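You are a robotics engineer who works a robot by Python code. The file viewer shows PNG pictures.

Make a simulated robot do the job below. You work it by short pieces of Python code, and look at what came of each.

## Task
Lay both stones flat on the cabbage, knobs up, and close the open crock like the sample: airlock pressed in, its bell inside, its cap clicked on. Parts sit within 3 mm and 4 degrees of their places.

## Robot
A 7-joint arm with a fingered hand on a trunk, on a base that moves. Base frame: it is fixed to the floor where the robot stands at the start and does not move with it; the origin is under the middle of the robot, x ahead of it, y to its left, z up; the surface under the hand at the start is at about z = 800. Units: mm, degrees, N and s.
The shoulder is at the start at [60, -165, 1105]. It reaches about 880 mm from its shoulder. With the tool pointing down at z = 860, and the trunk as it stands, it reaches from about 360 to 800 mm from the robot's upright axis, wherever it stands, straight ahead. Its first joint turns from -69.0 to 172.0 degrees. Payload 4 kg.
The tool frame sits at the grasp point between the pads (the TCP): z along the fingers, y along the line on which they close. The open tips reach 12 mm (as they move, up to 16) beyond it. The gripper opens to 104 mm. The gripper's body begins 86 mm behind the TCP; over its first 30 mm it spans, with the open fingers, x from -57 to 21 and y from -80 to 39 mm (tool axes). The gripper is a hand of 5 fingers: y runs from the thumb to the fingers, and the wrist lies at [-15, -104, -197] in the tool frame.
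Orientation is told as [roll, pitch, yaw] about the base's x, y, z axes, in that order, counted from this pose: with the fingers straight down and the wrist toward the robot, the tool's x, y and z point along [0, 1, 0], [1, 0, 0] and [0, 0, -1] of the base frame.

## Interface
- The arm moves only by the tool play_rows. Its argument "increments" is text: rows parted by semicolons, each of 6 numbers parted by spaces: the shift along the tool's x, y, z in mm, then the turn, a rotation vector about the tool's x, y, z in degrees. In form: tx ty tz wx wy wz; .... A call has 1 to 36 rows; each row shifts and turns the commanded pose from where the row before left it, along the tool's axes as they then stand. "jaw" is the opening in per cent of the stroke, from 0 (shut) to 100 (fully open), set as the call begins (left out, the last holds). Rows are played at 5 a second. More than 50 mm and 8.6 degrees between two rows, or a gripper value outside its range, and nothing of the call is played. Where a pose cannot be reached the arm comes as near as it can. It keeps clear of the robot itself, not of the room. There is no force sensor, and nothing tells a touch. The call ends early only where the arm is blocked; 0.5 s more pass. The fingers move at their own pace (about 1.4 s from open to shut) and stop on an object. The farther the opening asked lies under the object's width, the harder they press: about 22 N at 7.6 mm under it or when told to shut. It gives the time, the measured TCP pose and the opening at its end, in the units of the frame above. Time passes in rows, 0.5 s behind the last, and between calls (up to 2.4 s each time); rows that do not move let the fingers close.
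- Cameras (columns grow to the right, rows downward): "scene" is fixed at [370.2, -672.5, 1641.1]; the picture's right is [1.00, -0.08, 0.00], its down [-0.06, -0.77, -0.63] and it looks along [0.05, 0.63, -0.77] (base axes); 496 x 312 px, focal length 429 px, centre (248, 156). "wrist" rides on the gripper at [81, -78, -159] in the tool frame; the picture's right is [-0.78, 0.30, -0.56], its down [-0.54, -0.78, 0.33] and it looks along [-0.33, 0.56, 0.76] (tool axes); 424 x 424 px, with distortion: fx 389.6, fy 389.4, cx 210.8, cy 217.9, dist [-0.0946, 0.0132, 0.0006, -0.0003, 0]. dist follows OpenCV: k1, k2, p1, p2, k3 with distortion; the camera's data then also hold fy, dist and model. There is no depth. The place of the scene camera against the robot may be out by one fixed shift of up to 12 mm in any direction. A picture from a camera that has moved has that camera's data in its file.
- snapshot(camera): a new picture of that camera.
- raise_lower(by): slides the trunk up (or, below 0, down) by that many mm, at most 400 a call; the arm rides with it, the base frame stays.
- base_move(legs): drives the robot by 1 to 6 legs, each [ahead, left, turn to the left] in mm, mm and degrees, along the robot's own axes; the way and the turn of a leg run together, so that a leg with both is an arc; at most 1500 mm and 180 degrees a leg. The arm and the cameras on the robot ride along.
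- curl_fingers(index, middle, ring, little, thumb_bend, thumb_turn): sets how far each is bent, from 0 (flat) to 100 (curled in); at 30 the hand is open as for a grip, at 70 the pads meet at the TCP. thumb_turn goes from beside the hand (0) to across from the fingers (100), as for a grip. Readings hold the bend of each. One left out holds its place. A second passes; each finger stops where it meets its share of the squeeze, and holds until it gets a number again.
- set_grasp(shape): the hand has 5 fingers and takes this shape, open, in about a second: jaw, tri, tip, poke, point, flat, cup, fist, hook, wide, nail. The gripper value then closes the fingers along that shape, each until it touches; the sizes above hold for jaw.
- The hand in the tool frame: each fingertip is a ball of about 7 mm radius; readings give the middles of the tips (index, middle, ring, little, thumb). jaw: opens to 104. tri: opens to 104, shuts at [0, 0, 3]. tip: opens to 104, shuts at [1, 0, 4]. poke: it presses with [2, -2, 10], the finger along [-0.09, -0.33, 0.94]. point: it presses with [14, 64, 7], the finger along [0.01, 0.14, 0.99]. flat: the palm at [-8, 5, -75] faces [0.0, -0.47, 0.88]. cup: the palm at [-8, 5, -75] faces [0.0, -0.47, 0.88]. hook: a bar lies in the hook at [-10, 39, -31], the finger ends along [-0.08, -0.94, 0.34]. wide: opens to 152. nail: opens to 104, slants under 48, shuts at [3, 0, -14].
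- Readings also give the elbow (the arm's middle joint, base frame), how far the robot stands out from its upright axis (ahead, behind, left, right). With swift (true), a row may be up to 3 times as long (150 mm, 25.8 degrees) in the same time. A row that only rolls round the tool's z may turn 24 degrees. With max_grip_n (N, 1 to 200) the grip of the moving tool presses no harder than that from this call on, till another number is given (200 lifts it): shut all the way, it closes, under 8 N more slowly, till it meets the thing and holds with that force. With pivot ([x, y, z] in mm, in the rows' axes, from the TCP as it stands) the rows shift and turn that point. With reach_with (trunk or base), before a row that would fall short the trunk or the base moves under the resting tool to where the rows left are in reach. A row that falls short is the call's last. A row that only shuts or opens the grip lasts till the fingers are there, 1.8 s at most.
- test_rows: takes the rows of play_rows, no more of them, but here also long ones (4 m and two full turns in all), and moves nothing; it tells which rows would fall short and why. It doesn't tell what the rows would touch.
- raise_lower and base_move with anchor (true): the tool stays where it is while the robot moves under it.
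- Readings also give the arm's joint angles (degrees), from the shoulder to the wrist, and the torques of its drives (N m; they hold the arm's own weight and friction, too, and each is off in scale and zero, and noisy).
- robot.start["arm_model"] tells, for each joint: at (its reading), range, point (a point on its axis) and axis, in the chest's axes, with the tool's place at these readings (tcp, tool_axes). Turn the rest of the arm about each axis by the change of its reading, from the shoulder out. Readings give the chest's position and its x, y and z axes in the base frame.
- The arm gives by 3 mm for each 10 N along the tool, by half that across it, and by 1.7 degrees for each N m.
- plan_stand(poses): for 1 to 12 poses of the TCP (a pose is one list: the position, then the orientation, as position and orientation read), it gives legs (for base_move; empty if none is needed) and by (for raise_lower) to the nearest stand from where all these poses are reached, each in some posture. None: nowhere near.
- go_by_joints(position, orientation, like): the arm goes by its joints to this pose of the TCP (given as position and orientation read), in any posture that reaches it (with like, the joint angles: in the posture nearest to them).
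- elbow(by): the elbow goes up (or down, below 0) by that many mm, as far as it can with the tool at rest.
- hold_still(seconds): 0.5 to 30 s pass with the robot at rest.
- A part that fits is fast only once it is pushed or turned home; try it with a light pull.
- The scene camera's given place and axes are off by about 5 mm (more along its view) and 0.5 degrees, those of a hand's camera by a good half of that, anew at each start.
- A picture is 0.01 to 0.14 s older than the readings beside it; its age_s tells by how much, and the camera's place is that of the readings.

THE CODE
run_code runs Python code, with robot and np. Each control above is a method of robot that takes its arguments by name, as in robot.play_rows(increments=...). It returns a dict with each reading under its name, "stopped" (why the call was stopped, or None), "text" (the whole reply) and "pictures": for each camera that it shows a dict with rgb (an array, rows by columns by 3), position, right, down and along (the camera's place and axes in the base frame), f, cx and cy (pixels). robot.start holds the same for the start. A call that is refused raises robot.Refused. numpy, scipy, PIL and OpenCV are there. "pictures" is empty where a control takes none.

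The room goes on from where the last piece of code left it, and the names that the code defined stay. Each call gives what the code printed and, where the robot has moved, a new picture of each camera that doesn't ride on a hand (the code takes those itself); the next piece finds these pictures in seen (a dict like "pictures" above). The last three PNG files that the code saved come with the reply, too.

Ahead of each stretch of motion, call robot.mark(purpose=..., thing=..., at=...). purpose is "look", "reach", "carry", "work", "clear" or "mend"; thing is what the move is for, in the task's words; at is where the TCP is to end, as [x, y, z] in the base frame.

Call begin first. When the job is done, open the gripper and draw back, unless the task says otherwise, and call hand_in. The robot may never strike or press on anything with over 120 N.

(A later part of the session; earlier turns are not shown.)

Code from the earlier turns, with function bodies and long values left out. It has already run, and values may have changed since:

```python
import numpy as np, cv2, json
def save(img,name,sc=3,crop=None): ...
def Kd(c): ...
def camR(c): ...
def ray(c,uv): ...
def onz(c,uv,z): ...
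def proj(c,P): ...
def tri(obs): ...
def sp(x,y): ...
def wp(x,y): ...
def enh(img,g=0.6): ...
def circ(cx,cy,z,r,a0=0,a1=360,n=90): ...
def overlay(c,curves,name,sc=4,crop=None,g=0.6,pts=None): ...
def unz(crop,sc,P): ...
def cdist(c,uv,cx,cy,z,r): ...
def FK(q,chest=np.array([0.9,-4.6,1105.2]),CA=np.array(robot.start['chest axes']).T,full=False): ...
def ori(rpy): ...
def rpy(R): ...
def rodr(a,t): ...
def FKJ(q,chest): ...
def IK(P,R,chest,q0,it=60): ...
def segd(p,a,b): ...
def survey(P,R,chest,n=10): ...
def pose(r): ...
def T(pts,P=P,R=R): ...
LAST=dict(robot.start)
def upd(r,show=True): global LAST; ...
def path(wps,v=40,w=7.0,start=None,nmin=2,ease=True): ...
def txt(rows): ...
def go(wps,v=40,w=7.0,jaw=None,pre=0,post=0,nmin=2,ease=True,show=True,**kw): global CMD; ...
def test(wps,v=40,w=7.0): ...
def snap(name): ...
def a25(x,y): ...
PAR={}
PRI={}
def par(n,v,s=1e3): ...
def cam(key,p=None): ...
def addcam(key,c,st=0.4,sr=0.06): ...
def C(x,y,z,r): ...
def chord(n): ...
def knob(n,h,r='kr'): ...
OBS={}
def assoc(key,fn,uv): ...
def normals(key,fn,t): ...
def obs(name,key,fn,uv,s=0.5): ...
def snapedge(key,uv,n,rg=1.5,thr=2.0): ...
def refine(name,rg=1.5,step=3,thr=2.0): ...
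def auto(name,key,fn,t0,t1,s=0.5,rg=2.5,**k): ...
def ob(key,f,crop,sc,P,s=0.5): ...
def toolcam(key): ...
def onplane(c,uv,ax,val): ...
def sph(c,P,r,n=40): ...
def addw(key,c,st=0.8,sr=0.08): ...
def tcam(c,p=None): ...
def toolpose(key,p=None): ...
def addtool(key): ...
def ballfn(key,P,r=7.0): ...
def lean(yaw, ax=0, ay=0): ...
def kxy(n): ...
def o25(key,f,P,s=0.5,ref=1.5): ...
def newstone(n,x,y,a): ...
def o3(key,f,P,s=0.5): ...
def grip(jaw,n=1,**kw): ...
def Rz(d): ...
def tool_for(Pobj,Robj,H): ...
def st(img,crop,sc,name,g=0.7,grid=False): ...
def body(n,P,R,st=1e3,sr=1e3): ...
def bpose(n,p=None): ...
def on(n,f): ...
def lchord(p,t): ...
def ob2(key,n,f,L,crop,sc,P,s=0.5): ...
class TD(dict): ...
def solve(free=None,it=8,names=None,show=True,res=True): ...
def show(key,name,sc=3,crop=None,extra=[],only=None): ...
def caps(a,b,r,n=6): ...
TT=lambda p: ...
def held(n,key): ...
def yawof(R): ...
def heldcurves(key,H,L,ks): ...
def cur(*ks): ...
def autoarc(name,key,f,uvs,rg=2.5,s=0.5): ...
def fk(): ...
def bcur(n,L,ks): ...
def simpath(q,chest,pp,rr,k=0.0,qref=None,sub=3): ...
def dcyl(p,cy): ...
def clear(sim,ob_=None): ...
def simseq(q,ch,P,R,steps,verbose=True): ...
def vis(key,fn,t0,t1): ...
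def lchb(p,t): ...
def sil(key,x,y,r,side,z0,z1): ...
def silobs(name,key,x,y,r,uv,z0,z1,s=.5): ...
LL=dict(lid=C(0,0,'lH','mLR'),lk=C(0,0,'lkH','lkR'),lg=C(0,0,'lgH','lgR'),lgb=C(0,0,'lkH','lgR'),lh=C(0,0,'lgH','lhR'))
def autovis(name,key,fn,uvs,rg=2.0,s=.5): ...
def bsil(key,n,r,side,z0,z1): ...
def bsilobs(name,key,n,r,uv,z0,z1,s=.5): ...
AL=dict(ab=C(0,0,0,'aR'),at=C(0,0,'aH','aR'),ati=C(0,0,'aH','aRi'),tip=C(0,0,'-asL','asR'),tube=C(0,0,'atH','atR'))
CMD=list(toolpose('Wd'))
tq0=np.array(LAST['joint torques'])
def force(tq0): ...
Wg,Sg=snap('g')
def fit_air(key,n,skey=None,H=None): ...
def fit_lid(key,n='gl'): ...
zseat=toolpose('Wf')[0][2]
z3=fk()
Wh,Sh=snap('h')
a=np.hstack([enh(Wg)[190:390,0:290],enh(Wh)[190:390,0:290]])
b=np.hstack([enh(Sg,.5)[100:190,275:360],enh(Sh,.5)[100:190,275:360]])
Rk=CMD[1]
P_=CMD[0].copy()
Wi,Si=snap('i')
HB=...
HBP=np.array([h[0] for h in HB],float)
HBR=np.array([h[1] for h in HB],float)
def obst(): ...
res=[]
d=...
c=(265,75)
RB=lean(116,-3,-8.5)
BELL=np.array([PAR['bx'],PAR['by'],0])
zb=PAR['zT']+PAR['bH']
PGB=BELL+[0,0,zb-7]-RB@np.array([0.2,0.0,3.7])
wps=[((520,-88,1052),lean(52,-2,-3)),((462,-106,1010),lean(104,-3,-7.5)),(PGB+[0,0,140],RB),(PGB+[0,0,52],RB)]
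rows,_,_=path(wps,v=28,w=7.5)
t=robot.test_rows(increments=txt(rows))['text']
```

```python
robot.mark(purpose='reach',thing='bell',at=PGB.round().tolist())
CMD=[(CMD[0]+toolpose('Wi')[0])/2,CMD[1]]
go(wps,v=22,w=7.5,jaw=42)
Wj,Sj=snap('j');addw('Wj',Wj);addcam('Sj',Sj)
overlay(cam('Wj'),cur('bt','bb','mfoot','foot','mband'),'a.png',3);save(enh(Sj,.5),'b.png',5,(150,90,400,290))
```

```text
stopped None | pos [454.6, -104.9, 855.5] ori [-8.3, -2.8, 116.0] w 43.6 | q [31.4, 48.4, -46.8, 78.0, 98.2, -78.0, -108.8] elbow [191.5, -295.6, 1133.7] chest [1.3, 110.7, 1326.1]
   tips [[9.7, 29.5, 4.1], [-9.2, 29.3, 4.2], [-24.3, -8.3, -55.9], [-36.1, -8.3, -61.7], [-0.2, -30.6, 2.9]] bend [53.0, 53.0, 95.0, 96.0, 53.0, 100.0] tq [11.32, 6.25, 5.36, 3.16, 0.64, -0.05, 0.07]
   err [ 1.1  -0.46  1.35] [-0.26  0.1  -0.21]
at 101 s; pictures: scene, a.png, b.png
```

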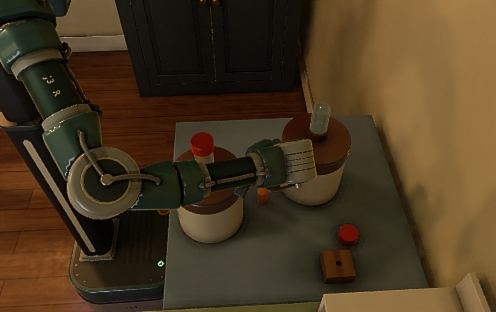

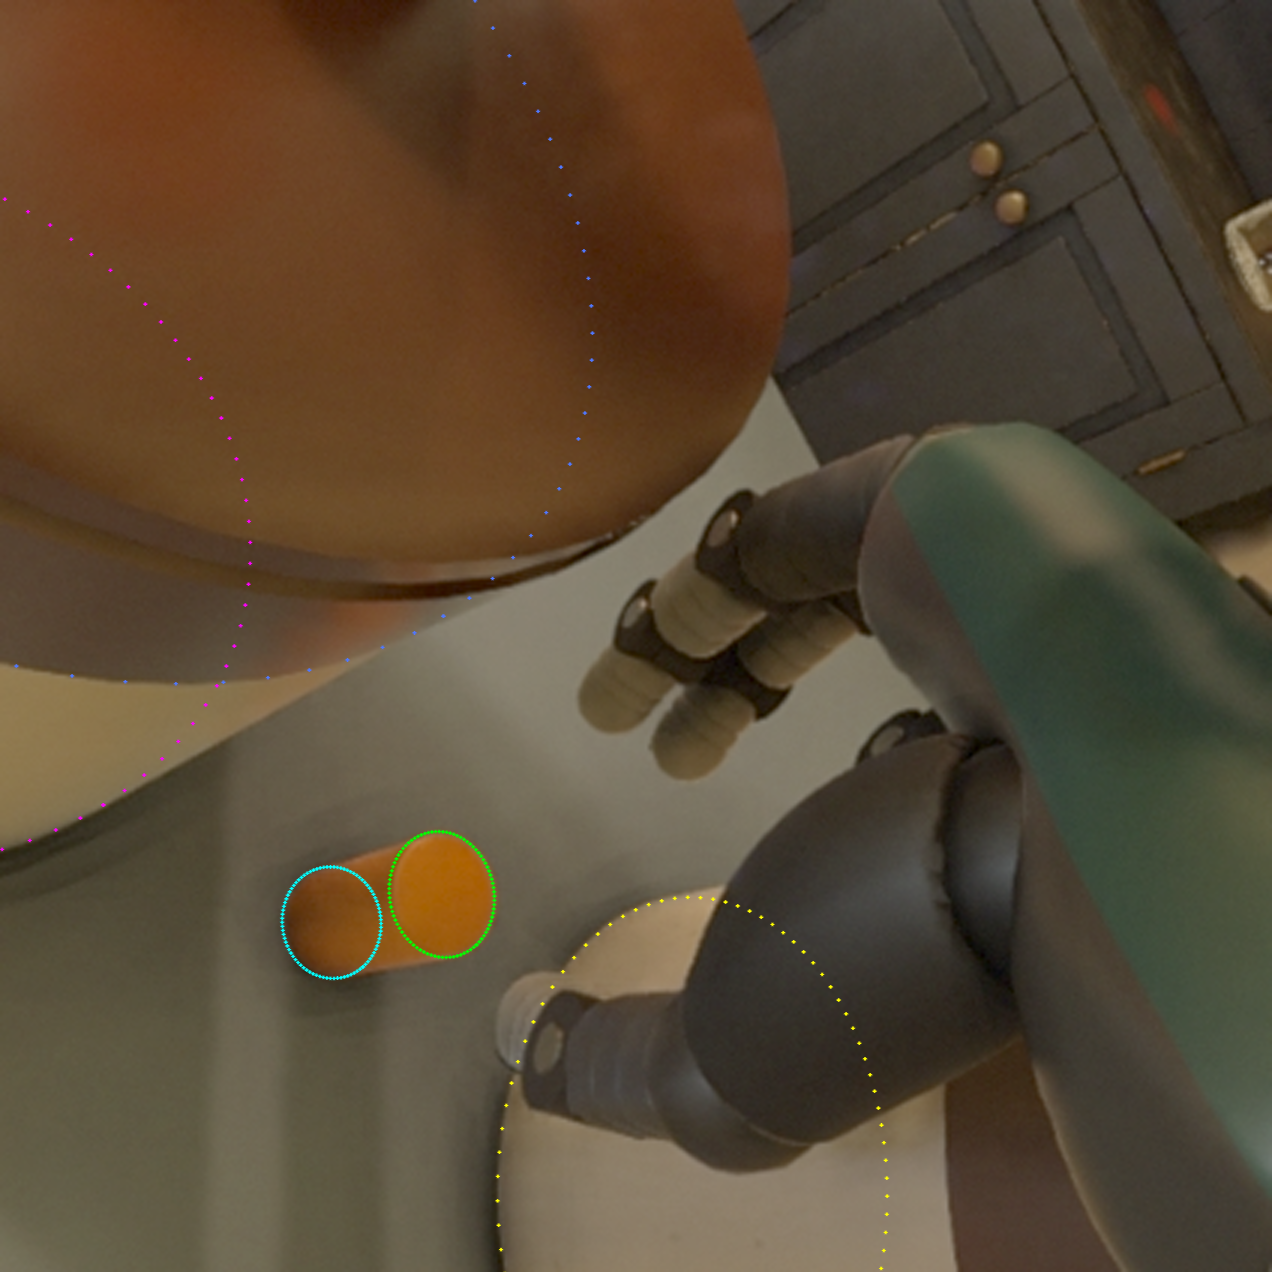

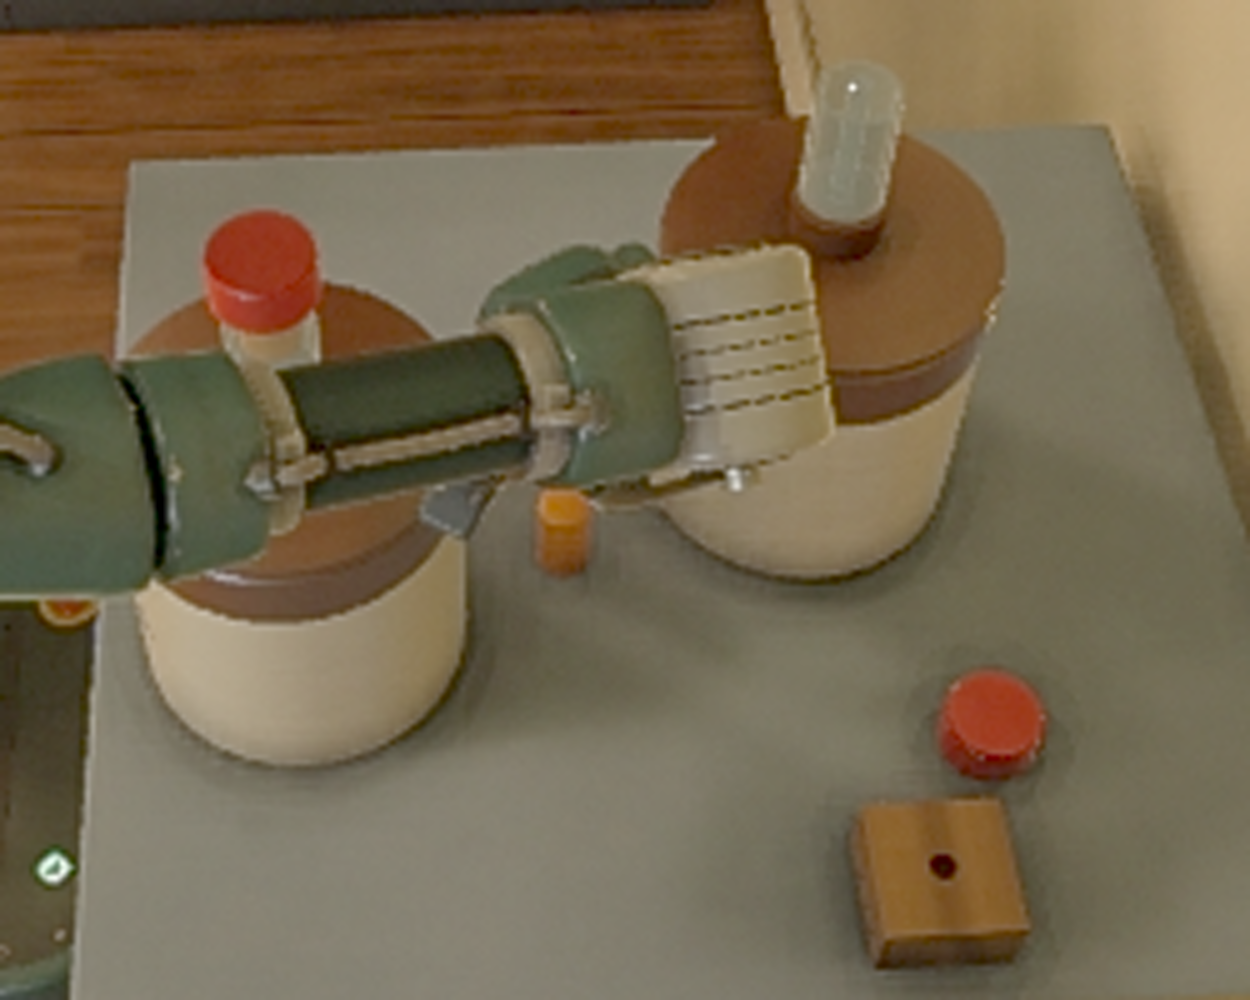

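```python
o3('Wj','bt',[(405,845),(435,831),(470,843),(493,885),(490,925),(470,952)]);o3('Wj','bb',[(310,872),(286,900),(284,940),(303,970),(335,978)])
silobs('Wjbs1','Wj','bx','by','bR',unz((0,0),3,[(335,864),(370,852),(400,843)]),755,815);silobs('Wjbs2','Wj','bx','by','bR',unz((0,0),3,[(355,975),(400,967),(440,960)]),755,815)
o3('Wj','mband',[(10,665),(100,680),(200,684),(300,672),(370,653)]);o3('Wj','mfoot',[(5,849),(60,828),(110,801)]);o3('Wj','foot',[(510,1090),(499,1170),(500,1260)]);o3('Wj','band',[(945,1095),(947,1180),(956,1265)])
o3('Wj','mlid',[(740,10),(775,130),(790,250),(778,360),(735,440)],1)
solve(it=3,show=False)
for k in('Wjbt','Wjbb','Wjbs1','Wjbs2','Wjmband','Wjmfoot','Wjfoot','Wjband'):refine(k,1.2,step=2)
solve(it=6,res=('Wj',),show=('b','zT','ht','hr'))
BELL=np.array([PAR['bx'],PAR['by'],0]);zb=PAR['zT']+PAR['bH']
print(toolpose('Wj')[0],CMD[0]);CMD=[toolpose('Wj')[0],CMD[1]]
PGB=BELL+[0,0,zb-7]-RB@np.array([0.1,-0.2,3.7]);print(PGB)
go([(PGB+[0,0,22],RB),(PGB,RB)],v=11)
Wk,Sk=snap('k');addw('Wk',Wk);addcam('Sk',Sk)
overlay(cam('Wk'),cur('bt','bb','mfoot','foot','mband'),'a.png',3);save(enh(Sk,.5),'b.png',5,(150,90,400,290))
```

```text
2 htx=0.25(0.38)  hrx=-0.12(0.05)  hty=2.00(0.35)  hry=0.13(0.04)  htz=-2.90(0.62)  hrz=0.12(0.05)  zT=761.52(0.71)  bx=454.07(0.27)  by=-103.81(0.33)  bR=12.22(0.06)  bH=43.64(0.27)
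Wjbt:0.14  Wjbb:0.25  Wjbs1:0.09  Wjbs2:0.13  Wjmband:0.16  Wjmfoot:0.18  Wjfoot:0.12  Wjband:0.11  Wjmlid:0.76
[ 454.47 -104.5   856.16] [ 453.5  -104.44  854.15]
[ 453.66 -104.    801.84]
stopped None | pos [453.6, -103.8, 799.9] ori [-8.1, -2.9, 116.1] w 43.6 | q [29.9, 43.3, -47.7, 68.6, 96.3, -75.8, -115.8] elbow [198.4, -274.2, 1110.6] chest [1.3, 110.9, 1326.1]
   tips [[9.7, 29.5, 4.1], [-9.2, 29.3, 4.2], [-24.3, -8.3, -55.9], [-36.1, -8.3, -61.7], [-0.2, -30.6, 2.9]] bend [53.0, 53.0, 95.0, 96.0, 53.0, 100.0] tq [11.76, 5.85, 4.83, 2.67, 0.61, -0.21, 0.07]
   err [-0.06  0.2  -1.94] [-0.26  0.33 -0.1 ]
at 103 s; pictures: scene, a.png, b.png
```

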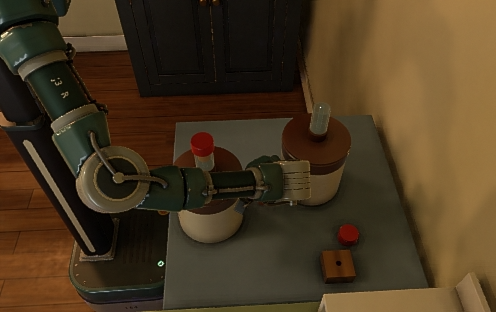

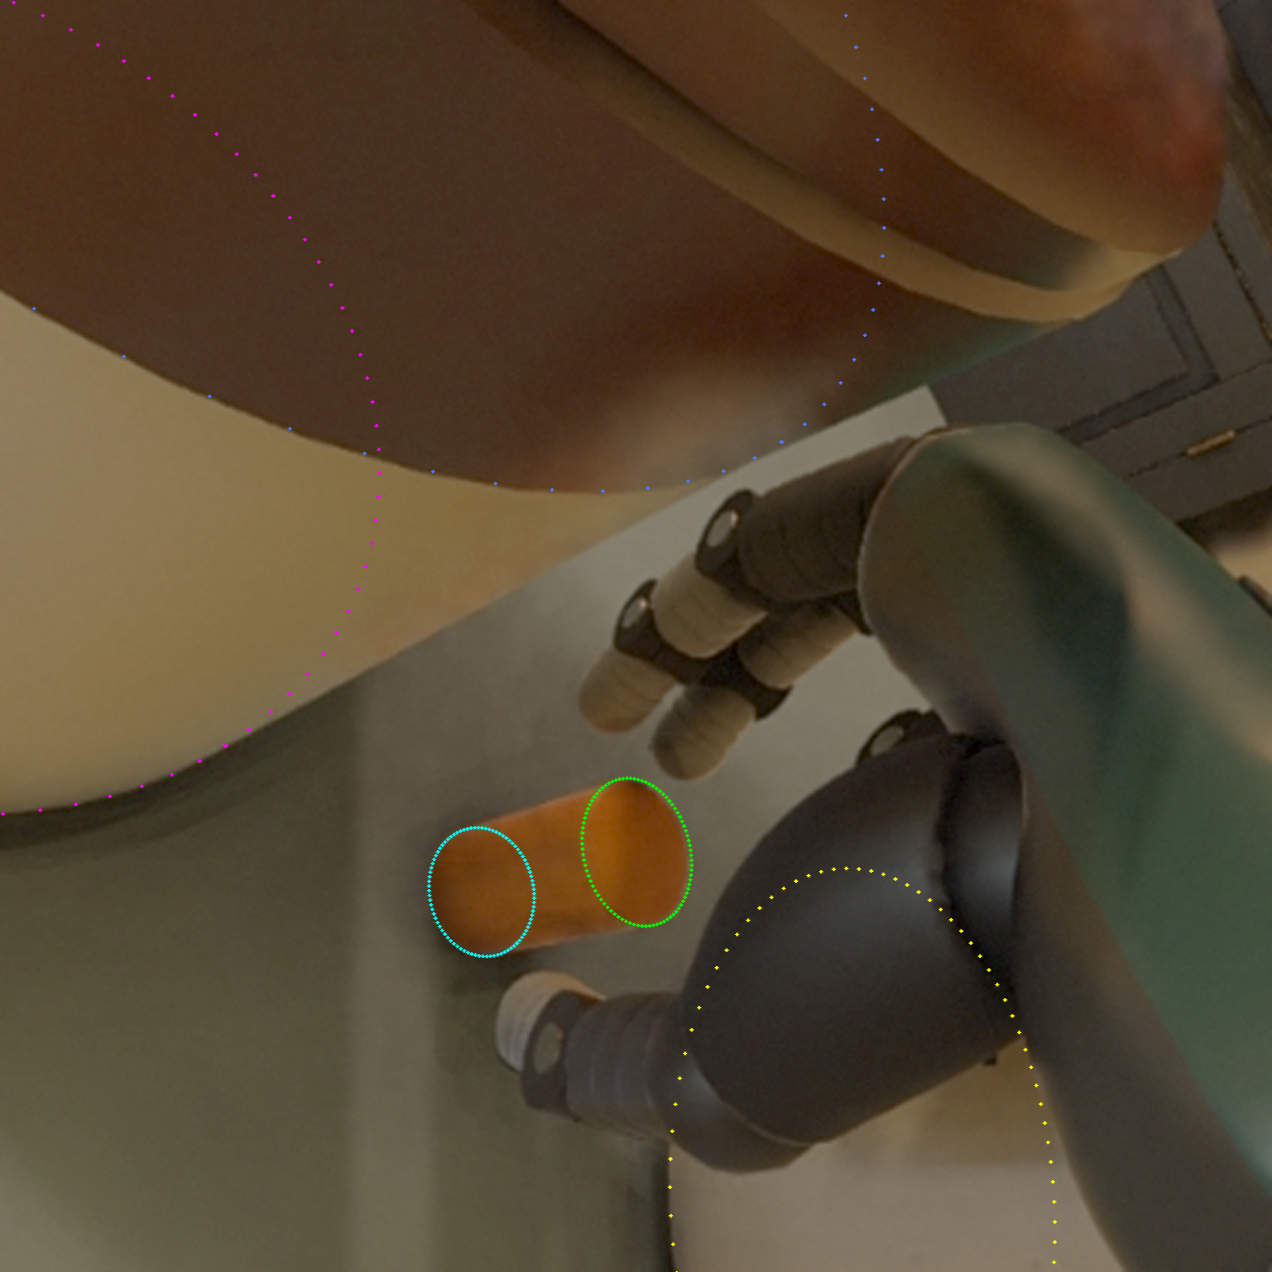

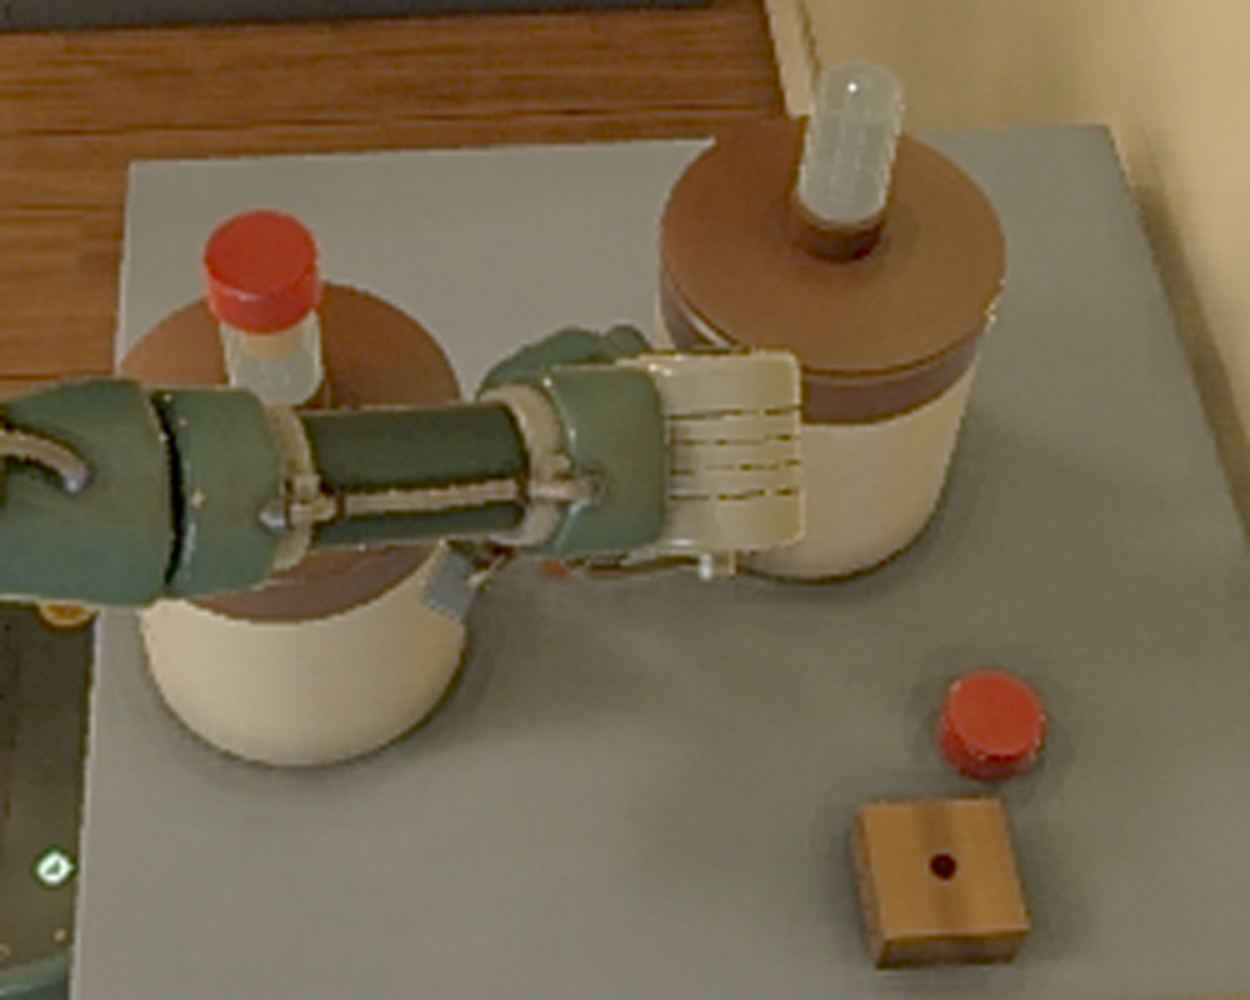

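```python
o3('Wk','bt',[(605,784),(635,778),(668,800),(690,850),(685,900),(660,924)]);o3('Wk','bb',[(460,830),(435,858),(430,900),(450,942),(485,956)])
silobs('Wkbs1','Wk','bx','by','bR',unz((0,0),3,[(480,823),(540,803),(590,787)]),755,815);silobs('Wkbs2','Wk','bx','by','bR',unz((0,0),3,[(510,953),(570,941),(630,929)]),755,815)
o3('Wk','mband',[(10,297),(200,395),(400,466),(560,492),(670,486)]);o3('Wk','mfoot',[(5,814),(90,801),(170,774)]);o3('Wk','foot',[(668,1150),(669,1200),(674,1262)])
solve(it=3,show=False)
for k in('Wkbt','Wkbb','Wkbs1','Wkbs2','Wkmband','Wkmfoot','Wkfoot'):refine(k,1.2,step=2)
solve(it=6,res=('Wk',),show=('b','zT','ht','hr'))
Pt,Rt=toolpose('Wk');top=np.array([PAR['bx'],PAR['by'],PAR['zT']+PAR['bH']]);print(Pt,'bell top in tool',Rt.T@(top-Pt),'7 below',Rt.T@(top-[0,0,7]-Pt))
grip(0,max_grip_n=7)
if LAST['gripper_width']>27: grip(0)
Wl,Sl=snap('l');addw('Wl',Wl)
overlay(cam('Wl'),cur('bt','bb'),'a.png',6,(120,200,280,360))
```

```text
2 htx=0.20(0.37)  hrx=-0.13(0.05)  hty=1.94(0.34)  hry=0.15(0.04)  htz=-3.12(0.60)  hrz=0.11(0.05)  zT=761.21(0.70)  bx=454.24(0.25)  by=-103.56(0.31)  bR=12.26(0.04)  bH=43.29(0.18)
Wkbt:0.38  Wkbb:0.21  Wkbs1:0.09  Wkbs2:0.51  Wkmband:0.21  Wkmfoot:0.17  Wkfoot:0.21
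[ 453.38 -104.63  801.32] bell top in tool [-1.67  0.74 -2.94] 7 below [-0.67  0.39  3.98]
stopped None | pos [452.8, -102.9, 800.6] ori [-8.2, -2.7, 115.9] w 14.1 | q [29.9, 43.4, -47.7, 68.7, 96.3, -75.8, -115.7] elbow [195.8, -273.2, 1107.7] chest [1.2, 110.9, 1326.1]
   tips [[9.1, 13.3, 4.1], [-9.2, 12.0, 5.8], [-24.4, -7.9, -56.3], [-36.1, -8.3, -61.7], [-0.4, -19.1, 2.5]] bend [65.0, 66.0, 96.0, 97.0, 62.0, 100.0] tq [11.94, 5.09, 4.82, 2.28, 0.61, -0.24, 0.01]
at 104 s; pictures: scene, a.png
```

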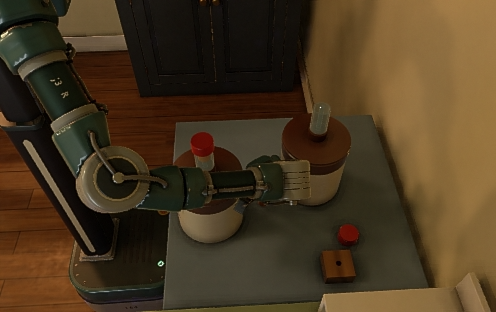

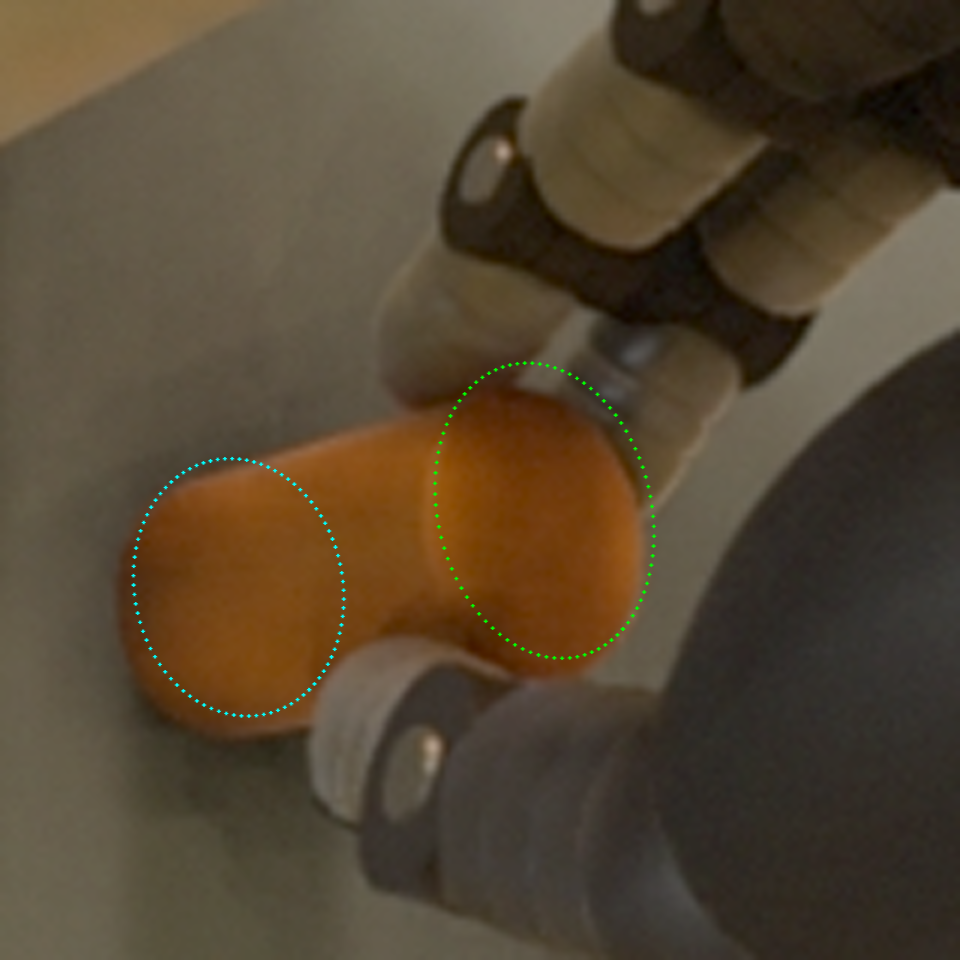

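```python
BL=dict(bt=C(0,0,'bH','bR'),bb=C(0,0,0,'bR'))
addtool('Wl')
def fit_bell(key,n,c,top,bot,s1,s2=None):
    ob2(key,n,'bt',BL,c,6,top);ob2(key,n,'bb',BL,c,6,bot)
    bsilobs(key+'bs1',key,n,'bR',unz(c,6,s1),-10,60)
    if s2: bsilobs(key+'bs2',key,n,'bR',unz(c,6,s2),-10,60)
body('b1',[PAR['bx']+1,PAR['by']-2,PAR['zT']],np.eye(3),sr=3);PRI['b1rz']=(0,.01);PRI['b1z']=(PAR['zT'],.5)
fit_bell('Wl','b1',(120,200),[(520,388),(580,415),(625,475),(642,550),(630,620),(595,670)],[(170,490),(130,535),(117,600),(135,675),(185,728),(230,738)],[(220,474),(300,448),(390,420)],[(250,735),(280,730),(305,725)])
solve(it=5,res=('Wl',),show=('b1',))
HBell=held('b1','Wl');print(HBell[0],bpose('b1')[1][:,2])
TOP=bpose('ga')[0]+[0,0,PAR['aH']];print(TOP)
RBp=lean(20,-3,-8.5)
Ph=TOP+[0,0,13]-RBp@HBell[0];print(Ph)
CMD=[toolpose('Wl')[0],CMD[1]]
wps=[(CMD[0]+[0,0,30],RB),(CMD[0]+[0,0,150],RB),((468,-102,1035),lean(96,-3,-8.5)),((535,-72,1080),lean(48,-3,-8.5)),(Ph+[-3,-1,9],lean(22,-3,-8.5)),(Ph,RBp)]
simseq(LAST['joint angles'],LAST['chest position'],CMD[0],CMD[1],[('go',wps)])
rows,_,_=path(wps,v=24,w=7)
t=robot.test_rows(increments=txt(rows))['text'];print(len(rows),t)
if 'every row is in reach' in t:
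    robot.mark(purpose='carry',thing='bell',at=(Ph-[0,0,40]).round().tolist())
    go(wps,v=24,w=7)
    Wm,Sm=snap('m');addw('Wm',Wm);addcam('Sm',Sm)
    st(Wm,(60,200,280,380),6,'a.png');save(enh(Sm,.5),'b.png',12,(285,65,360,155))
```

```text
2 b1x=454.70(0.91)  b1y=-106.30(1.00)  b1z=761.18(0.48)  b1rx=-0.20(1.01)  b1ry=0.50(0.50)  b1rz=0.00(0.01)
Wlb1bt:0.13  Wlb1bb:0.14  Wlbs1:0.21  Wlbs2:0.18
[ 5.46 -4.64 39.5 ] [0.01 0.   1.  ]
[ 576.11  -52.07 1013.76]
[ 578.35  -50.77 1066.82]
   go ([(8, 'hand', 'crock', 0), (16, 'hand', 'sample', 0), (46, 'fore', 'scap', 0)], 'jm 32', 'q', array([ 46.,  46., -44., 110.,  41., -76.,  24.]), 'elb', array([ 247., -285., 1166.]))
23 every row is in reach
fingertips at the last pose, as now bent (base frame): [[588.0, -37.0, 1061.0], [593.0, -55.0, 1063.0], [574.0, -68.0, 1124.0], [577.0, -78.0, 1132.0], [560.0, -57.0, 1062.0]]
stopped None | pos [578.9, -50.8, 1065.7] ori [-8.6, -2.9, 20.1] w 15.7 | q [45.9, 46.2, -44.5, 109.6, 40.7, -75.5, 23.6] elbow [241.9, -284.3, 1164.7] chest [1.0, 111.5, 1328.0]
   tips [[8.9, 12.1, 4.5], [-9.3, 11.7, 4.1], [-24.8, -5.2, -66.0], [-37.1, -4.6, -70.7], [0.6, -18.9, 3.4]] bend [66.0, 67.0, 100.0, 100.0, 61.0, 100.0] tq [13.77, 3.5, 6.5, 2.0, -0.49, 0.48, 0.05]
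   err [ 0.55 -0.03 -1.12] [-0.12  0.05 -0.13]
at 109 s; pictures: scene, a.png, b.png
```

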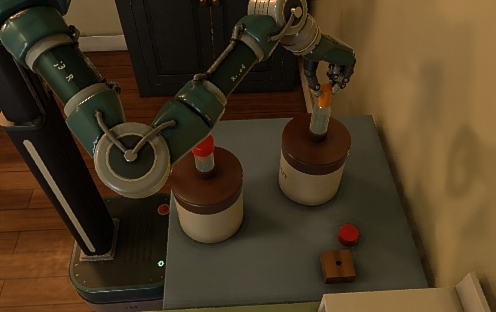

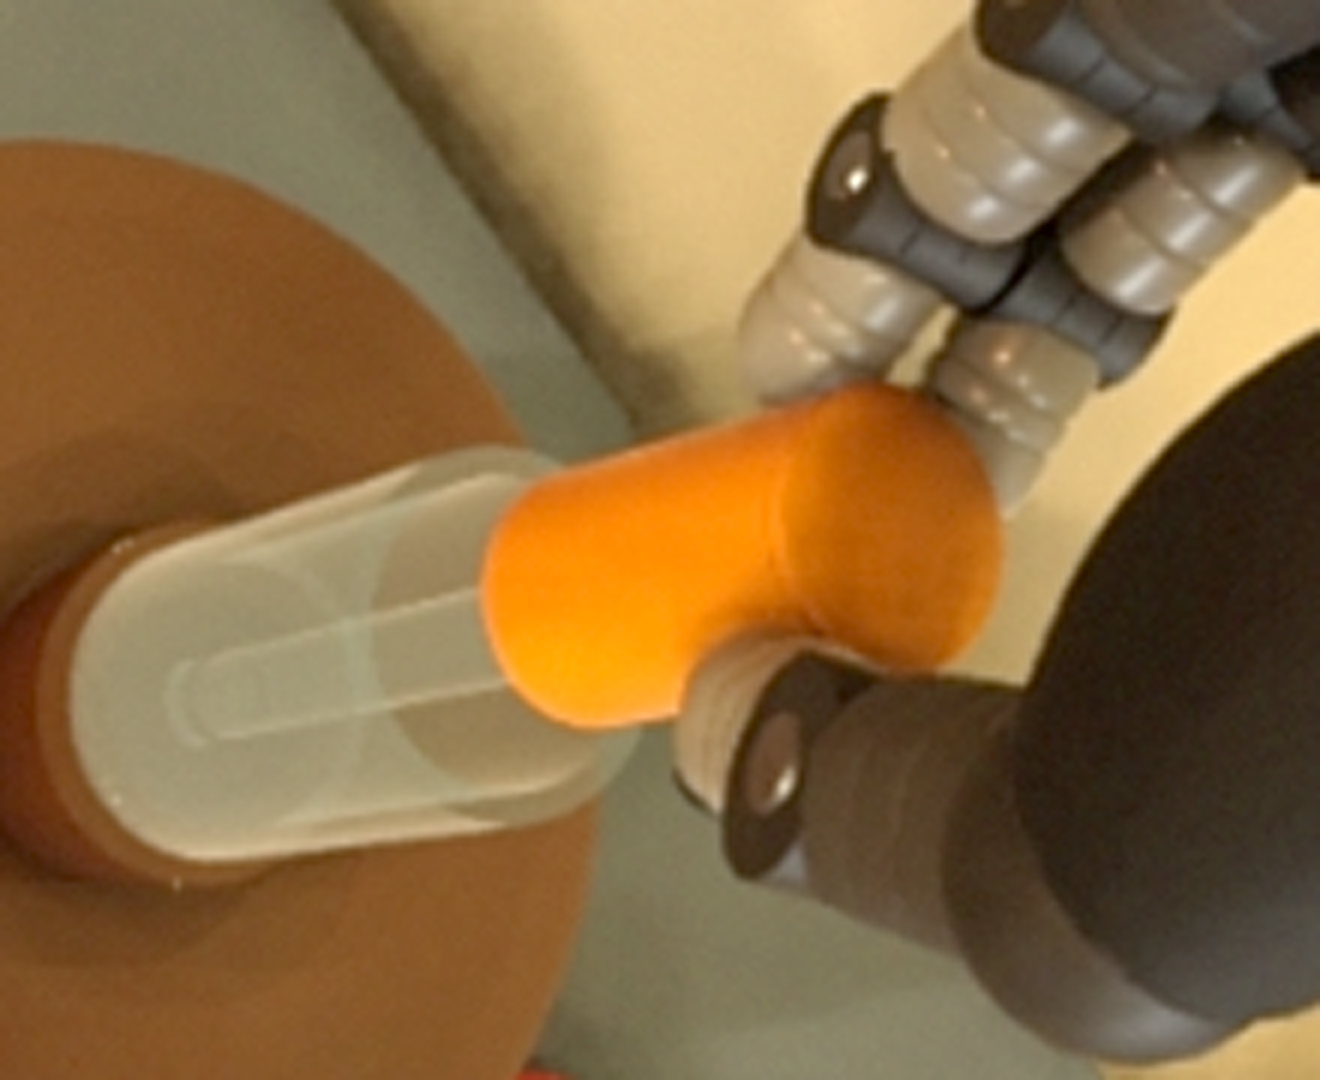

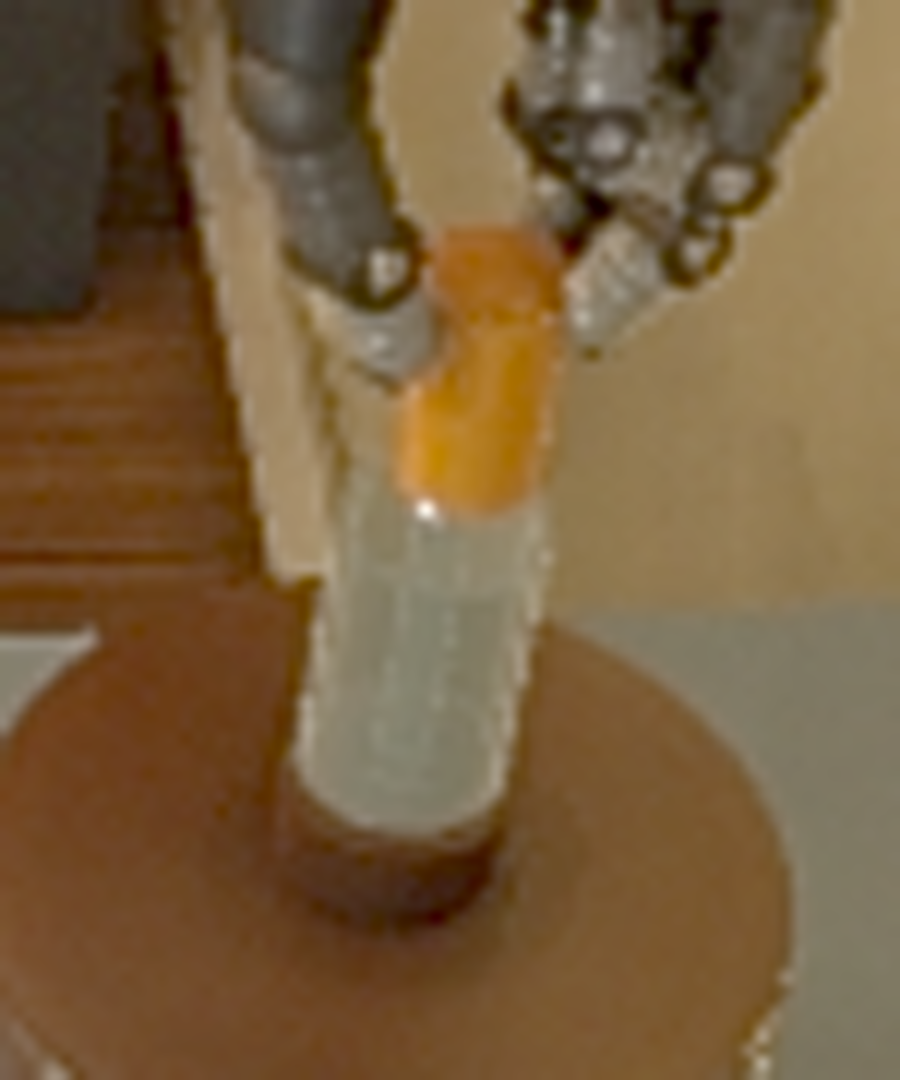

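```python
Pg,Rg=toolpose('Wm');body('b2',Pg+Rg@HBell[0],Rg@HBell[1],sr=4);PRI['b2rz']=(0,.01)
c=(60,200)
fit_bell('Wm','b2',c,[(875,382),(935,405),(985,470),(1002,545),(990,615),(950,665)],[(530,485),(495,530),(482,595),(500,665),(545,715),(595,728)],[(580,466),(670,438),(755,411)],[(610,727),(640,723),(670,717)])
ob2('Wm','ga','ab',AL,c,6,[(125,575),(85,630),(70,700),(90,780),(145,840),(215,862)])
ob2('Wm','ga','at',AL,c,6,[(430,458),(490,444),(545,456)]);obs('Wmgaat2','Wm',on('ga',AL['at']),unz(c,6,[(638,742),(600,795),(545,822)]))
ob2('Wm','ga','ati',AL,c,6,[(388,535),(372,620),(390,710),(435,775)],.8)
bsilobs('Wms1','Wm','ga','aR',unz(c,6,[(170,548),(290,505),(400,467)]),-10,70);bsilobs('Wms2','Wm','ga','aR',unz(c,6,[(260,859),(380,844),(490,830)]),-10,70)
ob2('Wm','gl2','lid',LL,c,6,[(10,140),(150,150),(290,205),(420,310),(515,432)]);obs('Wmgl2lid3','Wm',on('gl2',LL['lid']),unz(c,6,[(596,830),(575,950),(530,1060)]))
c=(285,65)
ob2('Sm','b2','bb',BL,c,12,[(398,460),(410,492),(450,515),(490,516),(525,497)]);ob2('Sm','b2','bt',BL,c,12,[(445,232),(490,222),(530,232),(560,262)],.8)
bsilobs('Smbs1','Sm','b2','bR',unz(c,12,[(560,350),(550,400),(540,455)]),-10,60,.7)
ob2('Sm','ga','ab',AL,c,12,[(298,760),(320,805),(375,833),(425,836),(470,820),(502,780)])
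solve(it=4,show=False)
for k in('Wmb2bt','Wmb2bb','Wmbs1','Wmgaab','Wmgaat','Wmgaat2','Wms1','Wms2','Wmgl2lid','Wmgl2lid3','Smb2bb','Smgaab'):refine(k,1.0,step=2)
solve(it=6,res=('Wm','Sm'),show=('b2','ga','gl2'))
P,R=bpose('b2');TOP=bpose('ga')[0]+bpose('ga')[1]@[0,0,PAR['aH']];HB2=held('b2','Wm')
print('bell bottom - cup top',P-TOP,R[:,2],np.degrees(np.arccos(R[2,2])),HB2[0],toolpose('Wm')[0],CMD[0])
tipsb=(np.array(LAST['fingertips'])-HB2[0])@HB2[1];print('tips in bell frame',tipsb[[0,1,4]])
show('Wm','a.png',6,(60,200,280,380));show('Sm','b.png',12,(285,65,360,155))
```

```text
2 gax=576.08(0.34)  gay=-51.99(0.47)  gaz=954.17(0.77)  garx=0.01(0.14)  gary=-0.20(0.17)  garz=-0.00(0.01)  gl2x=576.14(0.37)  gl2y=-52.13(0.50)  gl2z=913.43(0.81)  gl2rx=0.26(0.32)  gl2ry=-0.02(0.44)  gl2rz=0.00(0.01)  b2x=578.35(0.39)  b2y=-51.87(0.47)  b2z=1025.82(0.81)  b2rx=-0.85(0.34)  b2ry=-1.23(0.54)  b2rz=-0.00(0.01)
Wmb2bt:0.36  Wmb2bb:0.18  Wmbs1:0.38  Wmbs2:0.10  Wmgaab:0.11  Wmgaat:0.21  Wmgaat2:0.11  Wmgaati:0.79  Wms1:0.11  Wms2:0.08  Wmgl2lid:0.18  Wmgl2lid3:0.20  Smb2bb:0.45  Smb2bt:0.26  Smbs1:0.10  Smgaab:0.14
bell bottom - cup top [ 2.31  0.24 12.07] [-0.02  0.01  1.  ] 1.5059132380637625 [ 5.06 -3.46 39.76] [ 579.41  -50.46 1066.02] [ 578.35  -50.77 1066.82]
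tips in bell frame [[-13.9    9.35  34.93]
 [  2.51  16.76  37.7 ]
 [  6.92 -15.07  36.13]]
at 109 s; pictures: a.png, b.png
```

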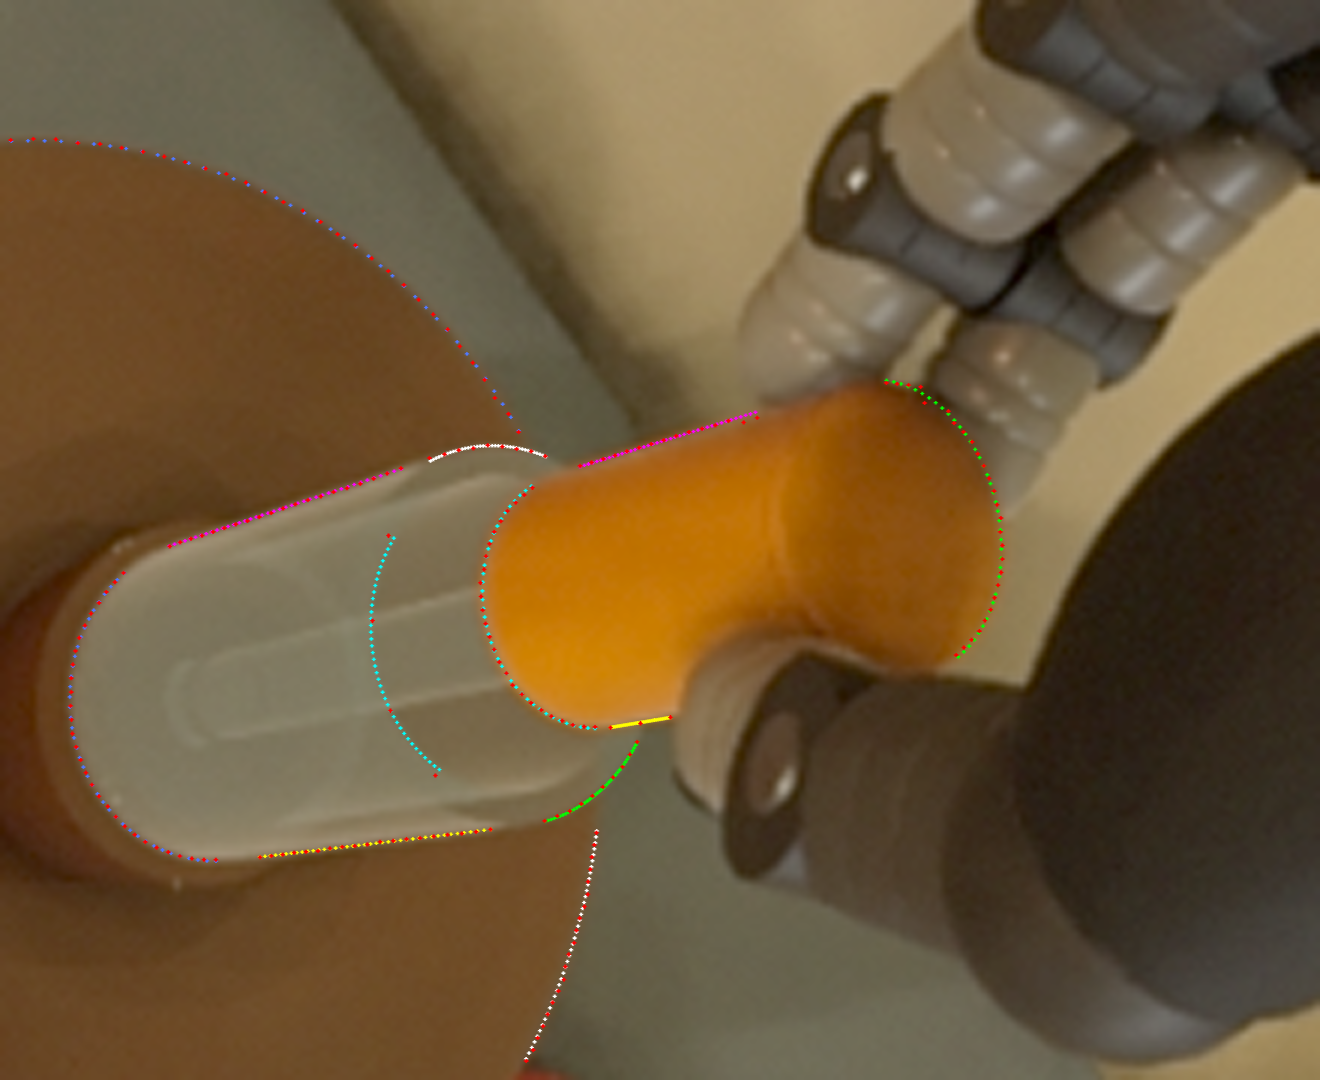

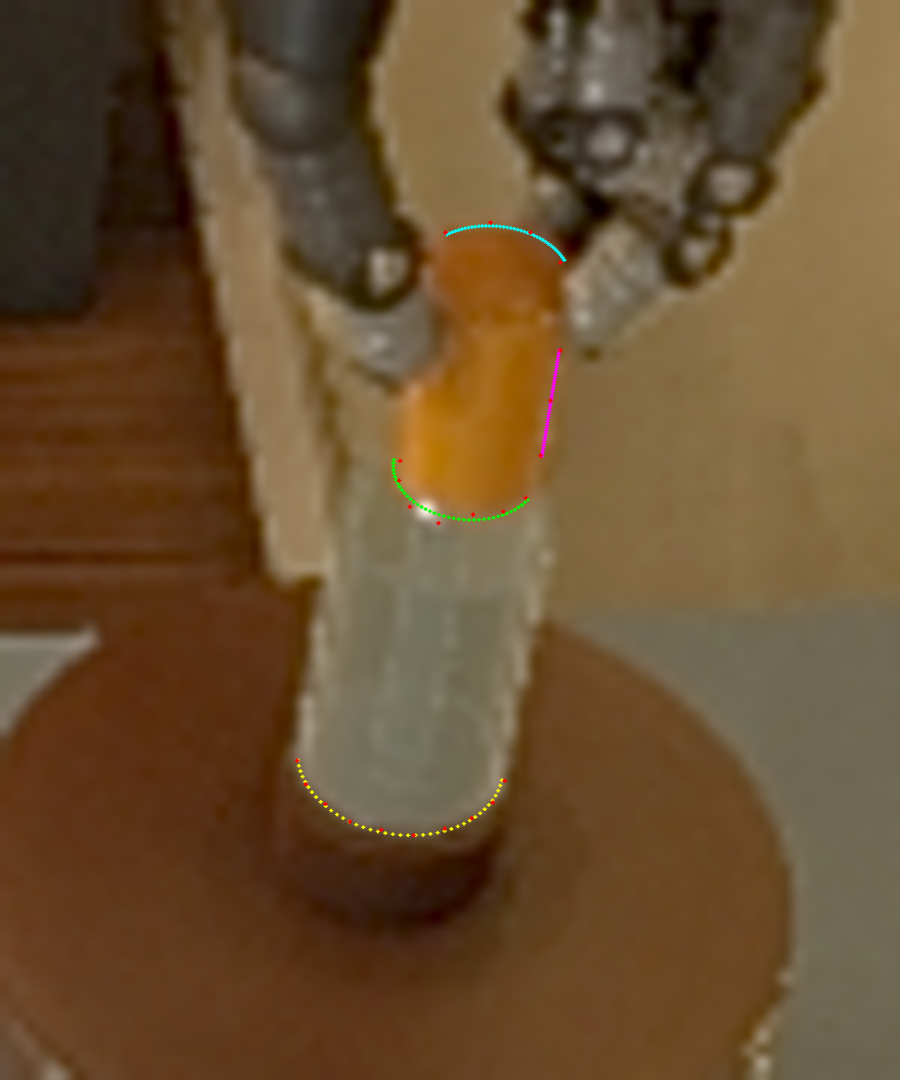

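```python
CMD=list(toolpose('Wm'));Rb=Rz(yawof(R))
p1=tool_for(TOP+[0,0,6],Rb,HB2);p2=tool_for(TOP+[0,0,-26.6],Rb,HB2);z0=fk()
go([p1,p2],v=5.5,w=1)
print(fk()-z0,p2[0]-toolpose('Wm')[0])
Wn,Sn=snap('n');addw('Wn',Wn);addcam('Sn',Sn)
overlay(cam('Wn'),heldcurves('Wn',HB2,BL,('bt','bb'))+bcur('ga',AL,('ab','at')),'a.png',6,(90,200,290,380));save(enh(Sn,.5),'b.png',12,(285,65,360,155))
```

```text
stopped None | pos [577.8, -50.9, 1027.3] ori [-7.6, -2.0, 20.2] w 15.7 | q [42.2, 45.9, -45.4, 107.4, 38.8, -71.1, 23.4] elbow [232.0, -284.9, 1153.0] chest [0.7, 111.5, 1328.0]
   tips [[8.9, 12.1, 4.5], [-9.3, 11.7, 4.1], [-24.8, -5.2, -66.0], [-37.1, -4.6, -70.7], [0.6, -18.9, 3.4]] bend [66.0, 67.0, 100.0, 100.0, 61.0, 100.0] tq [13.7, 3.16, 6.52, 2.75, -0.53, 0.64, 0.09]
   err [-0.25  0.26 -0.03] [ 0.01 -0.21  0.16]
[ -1.36  -0.39 -37.87] [ -1.36  -0.7  -38.69]
at 112 s; pictures: scene, a.png, b.png
```

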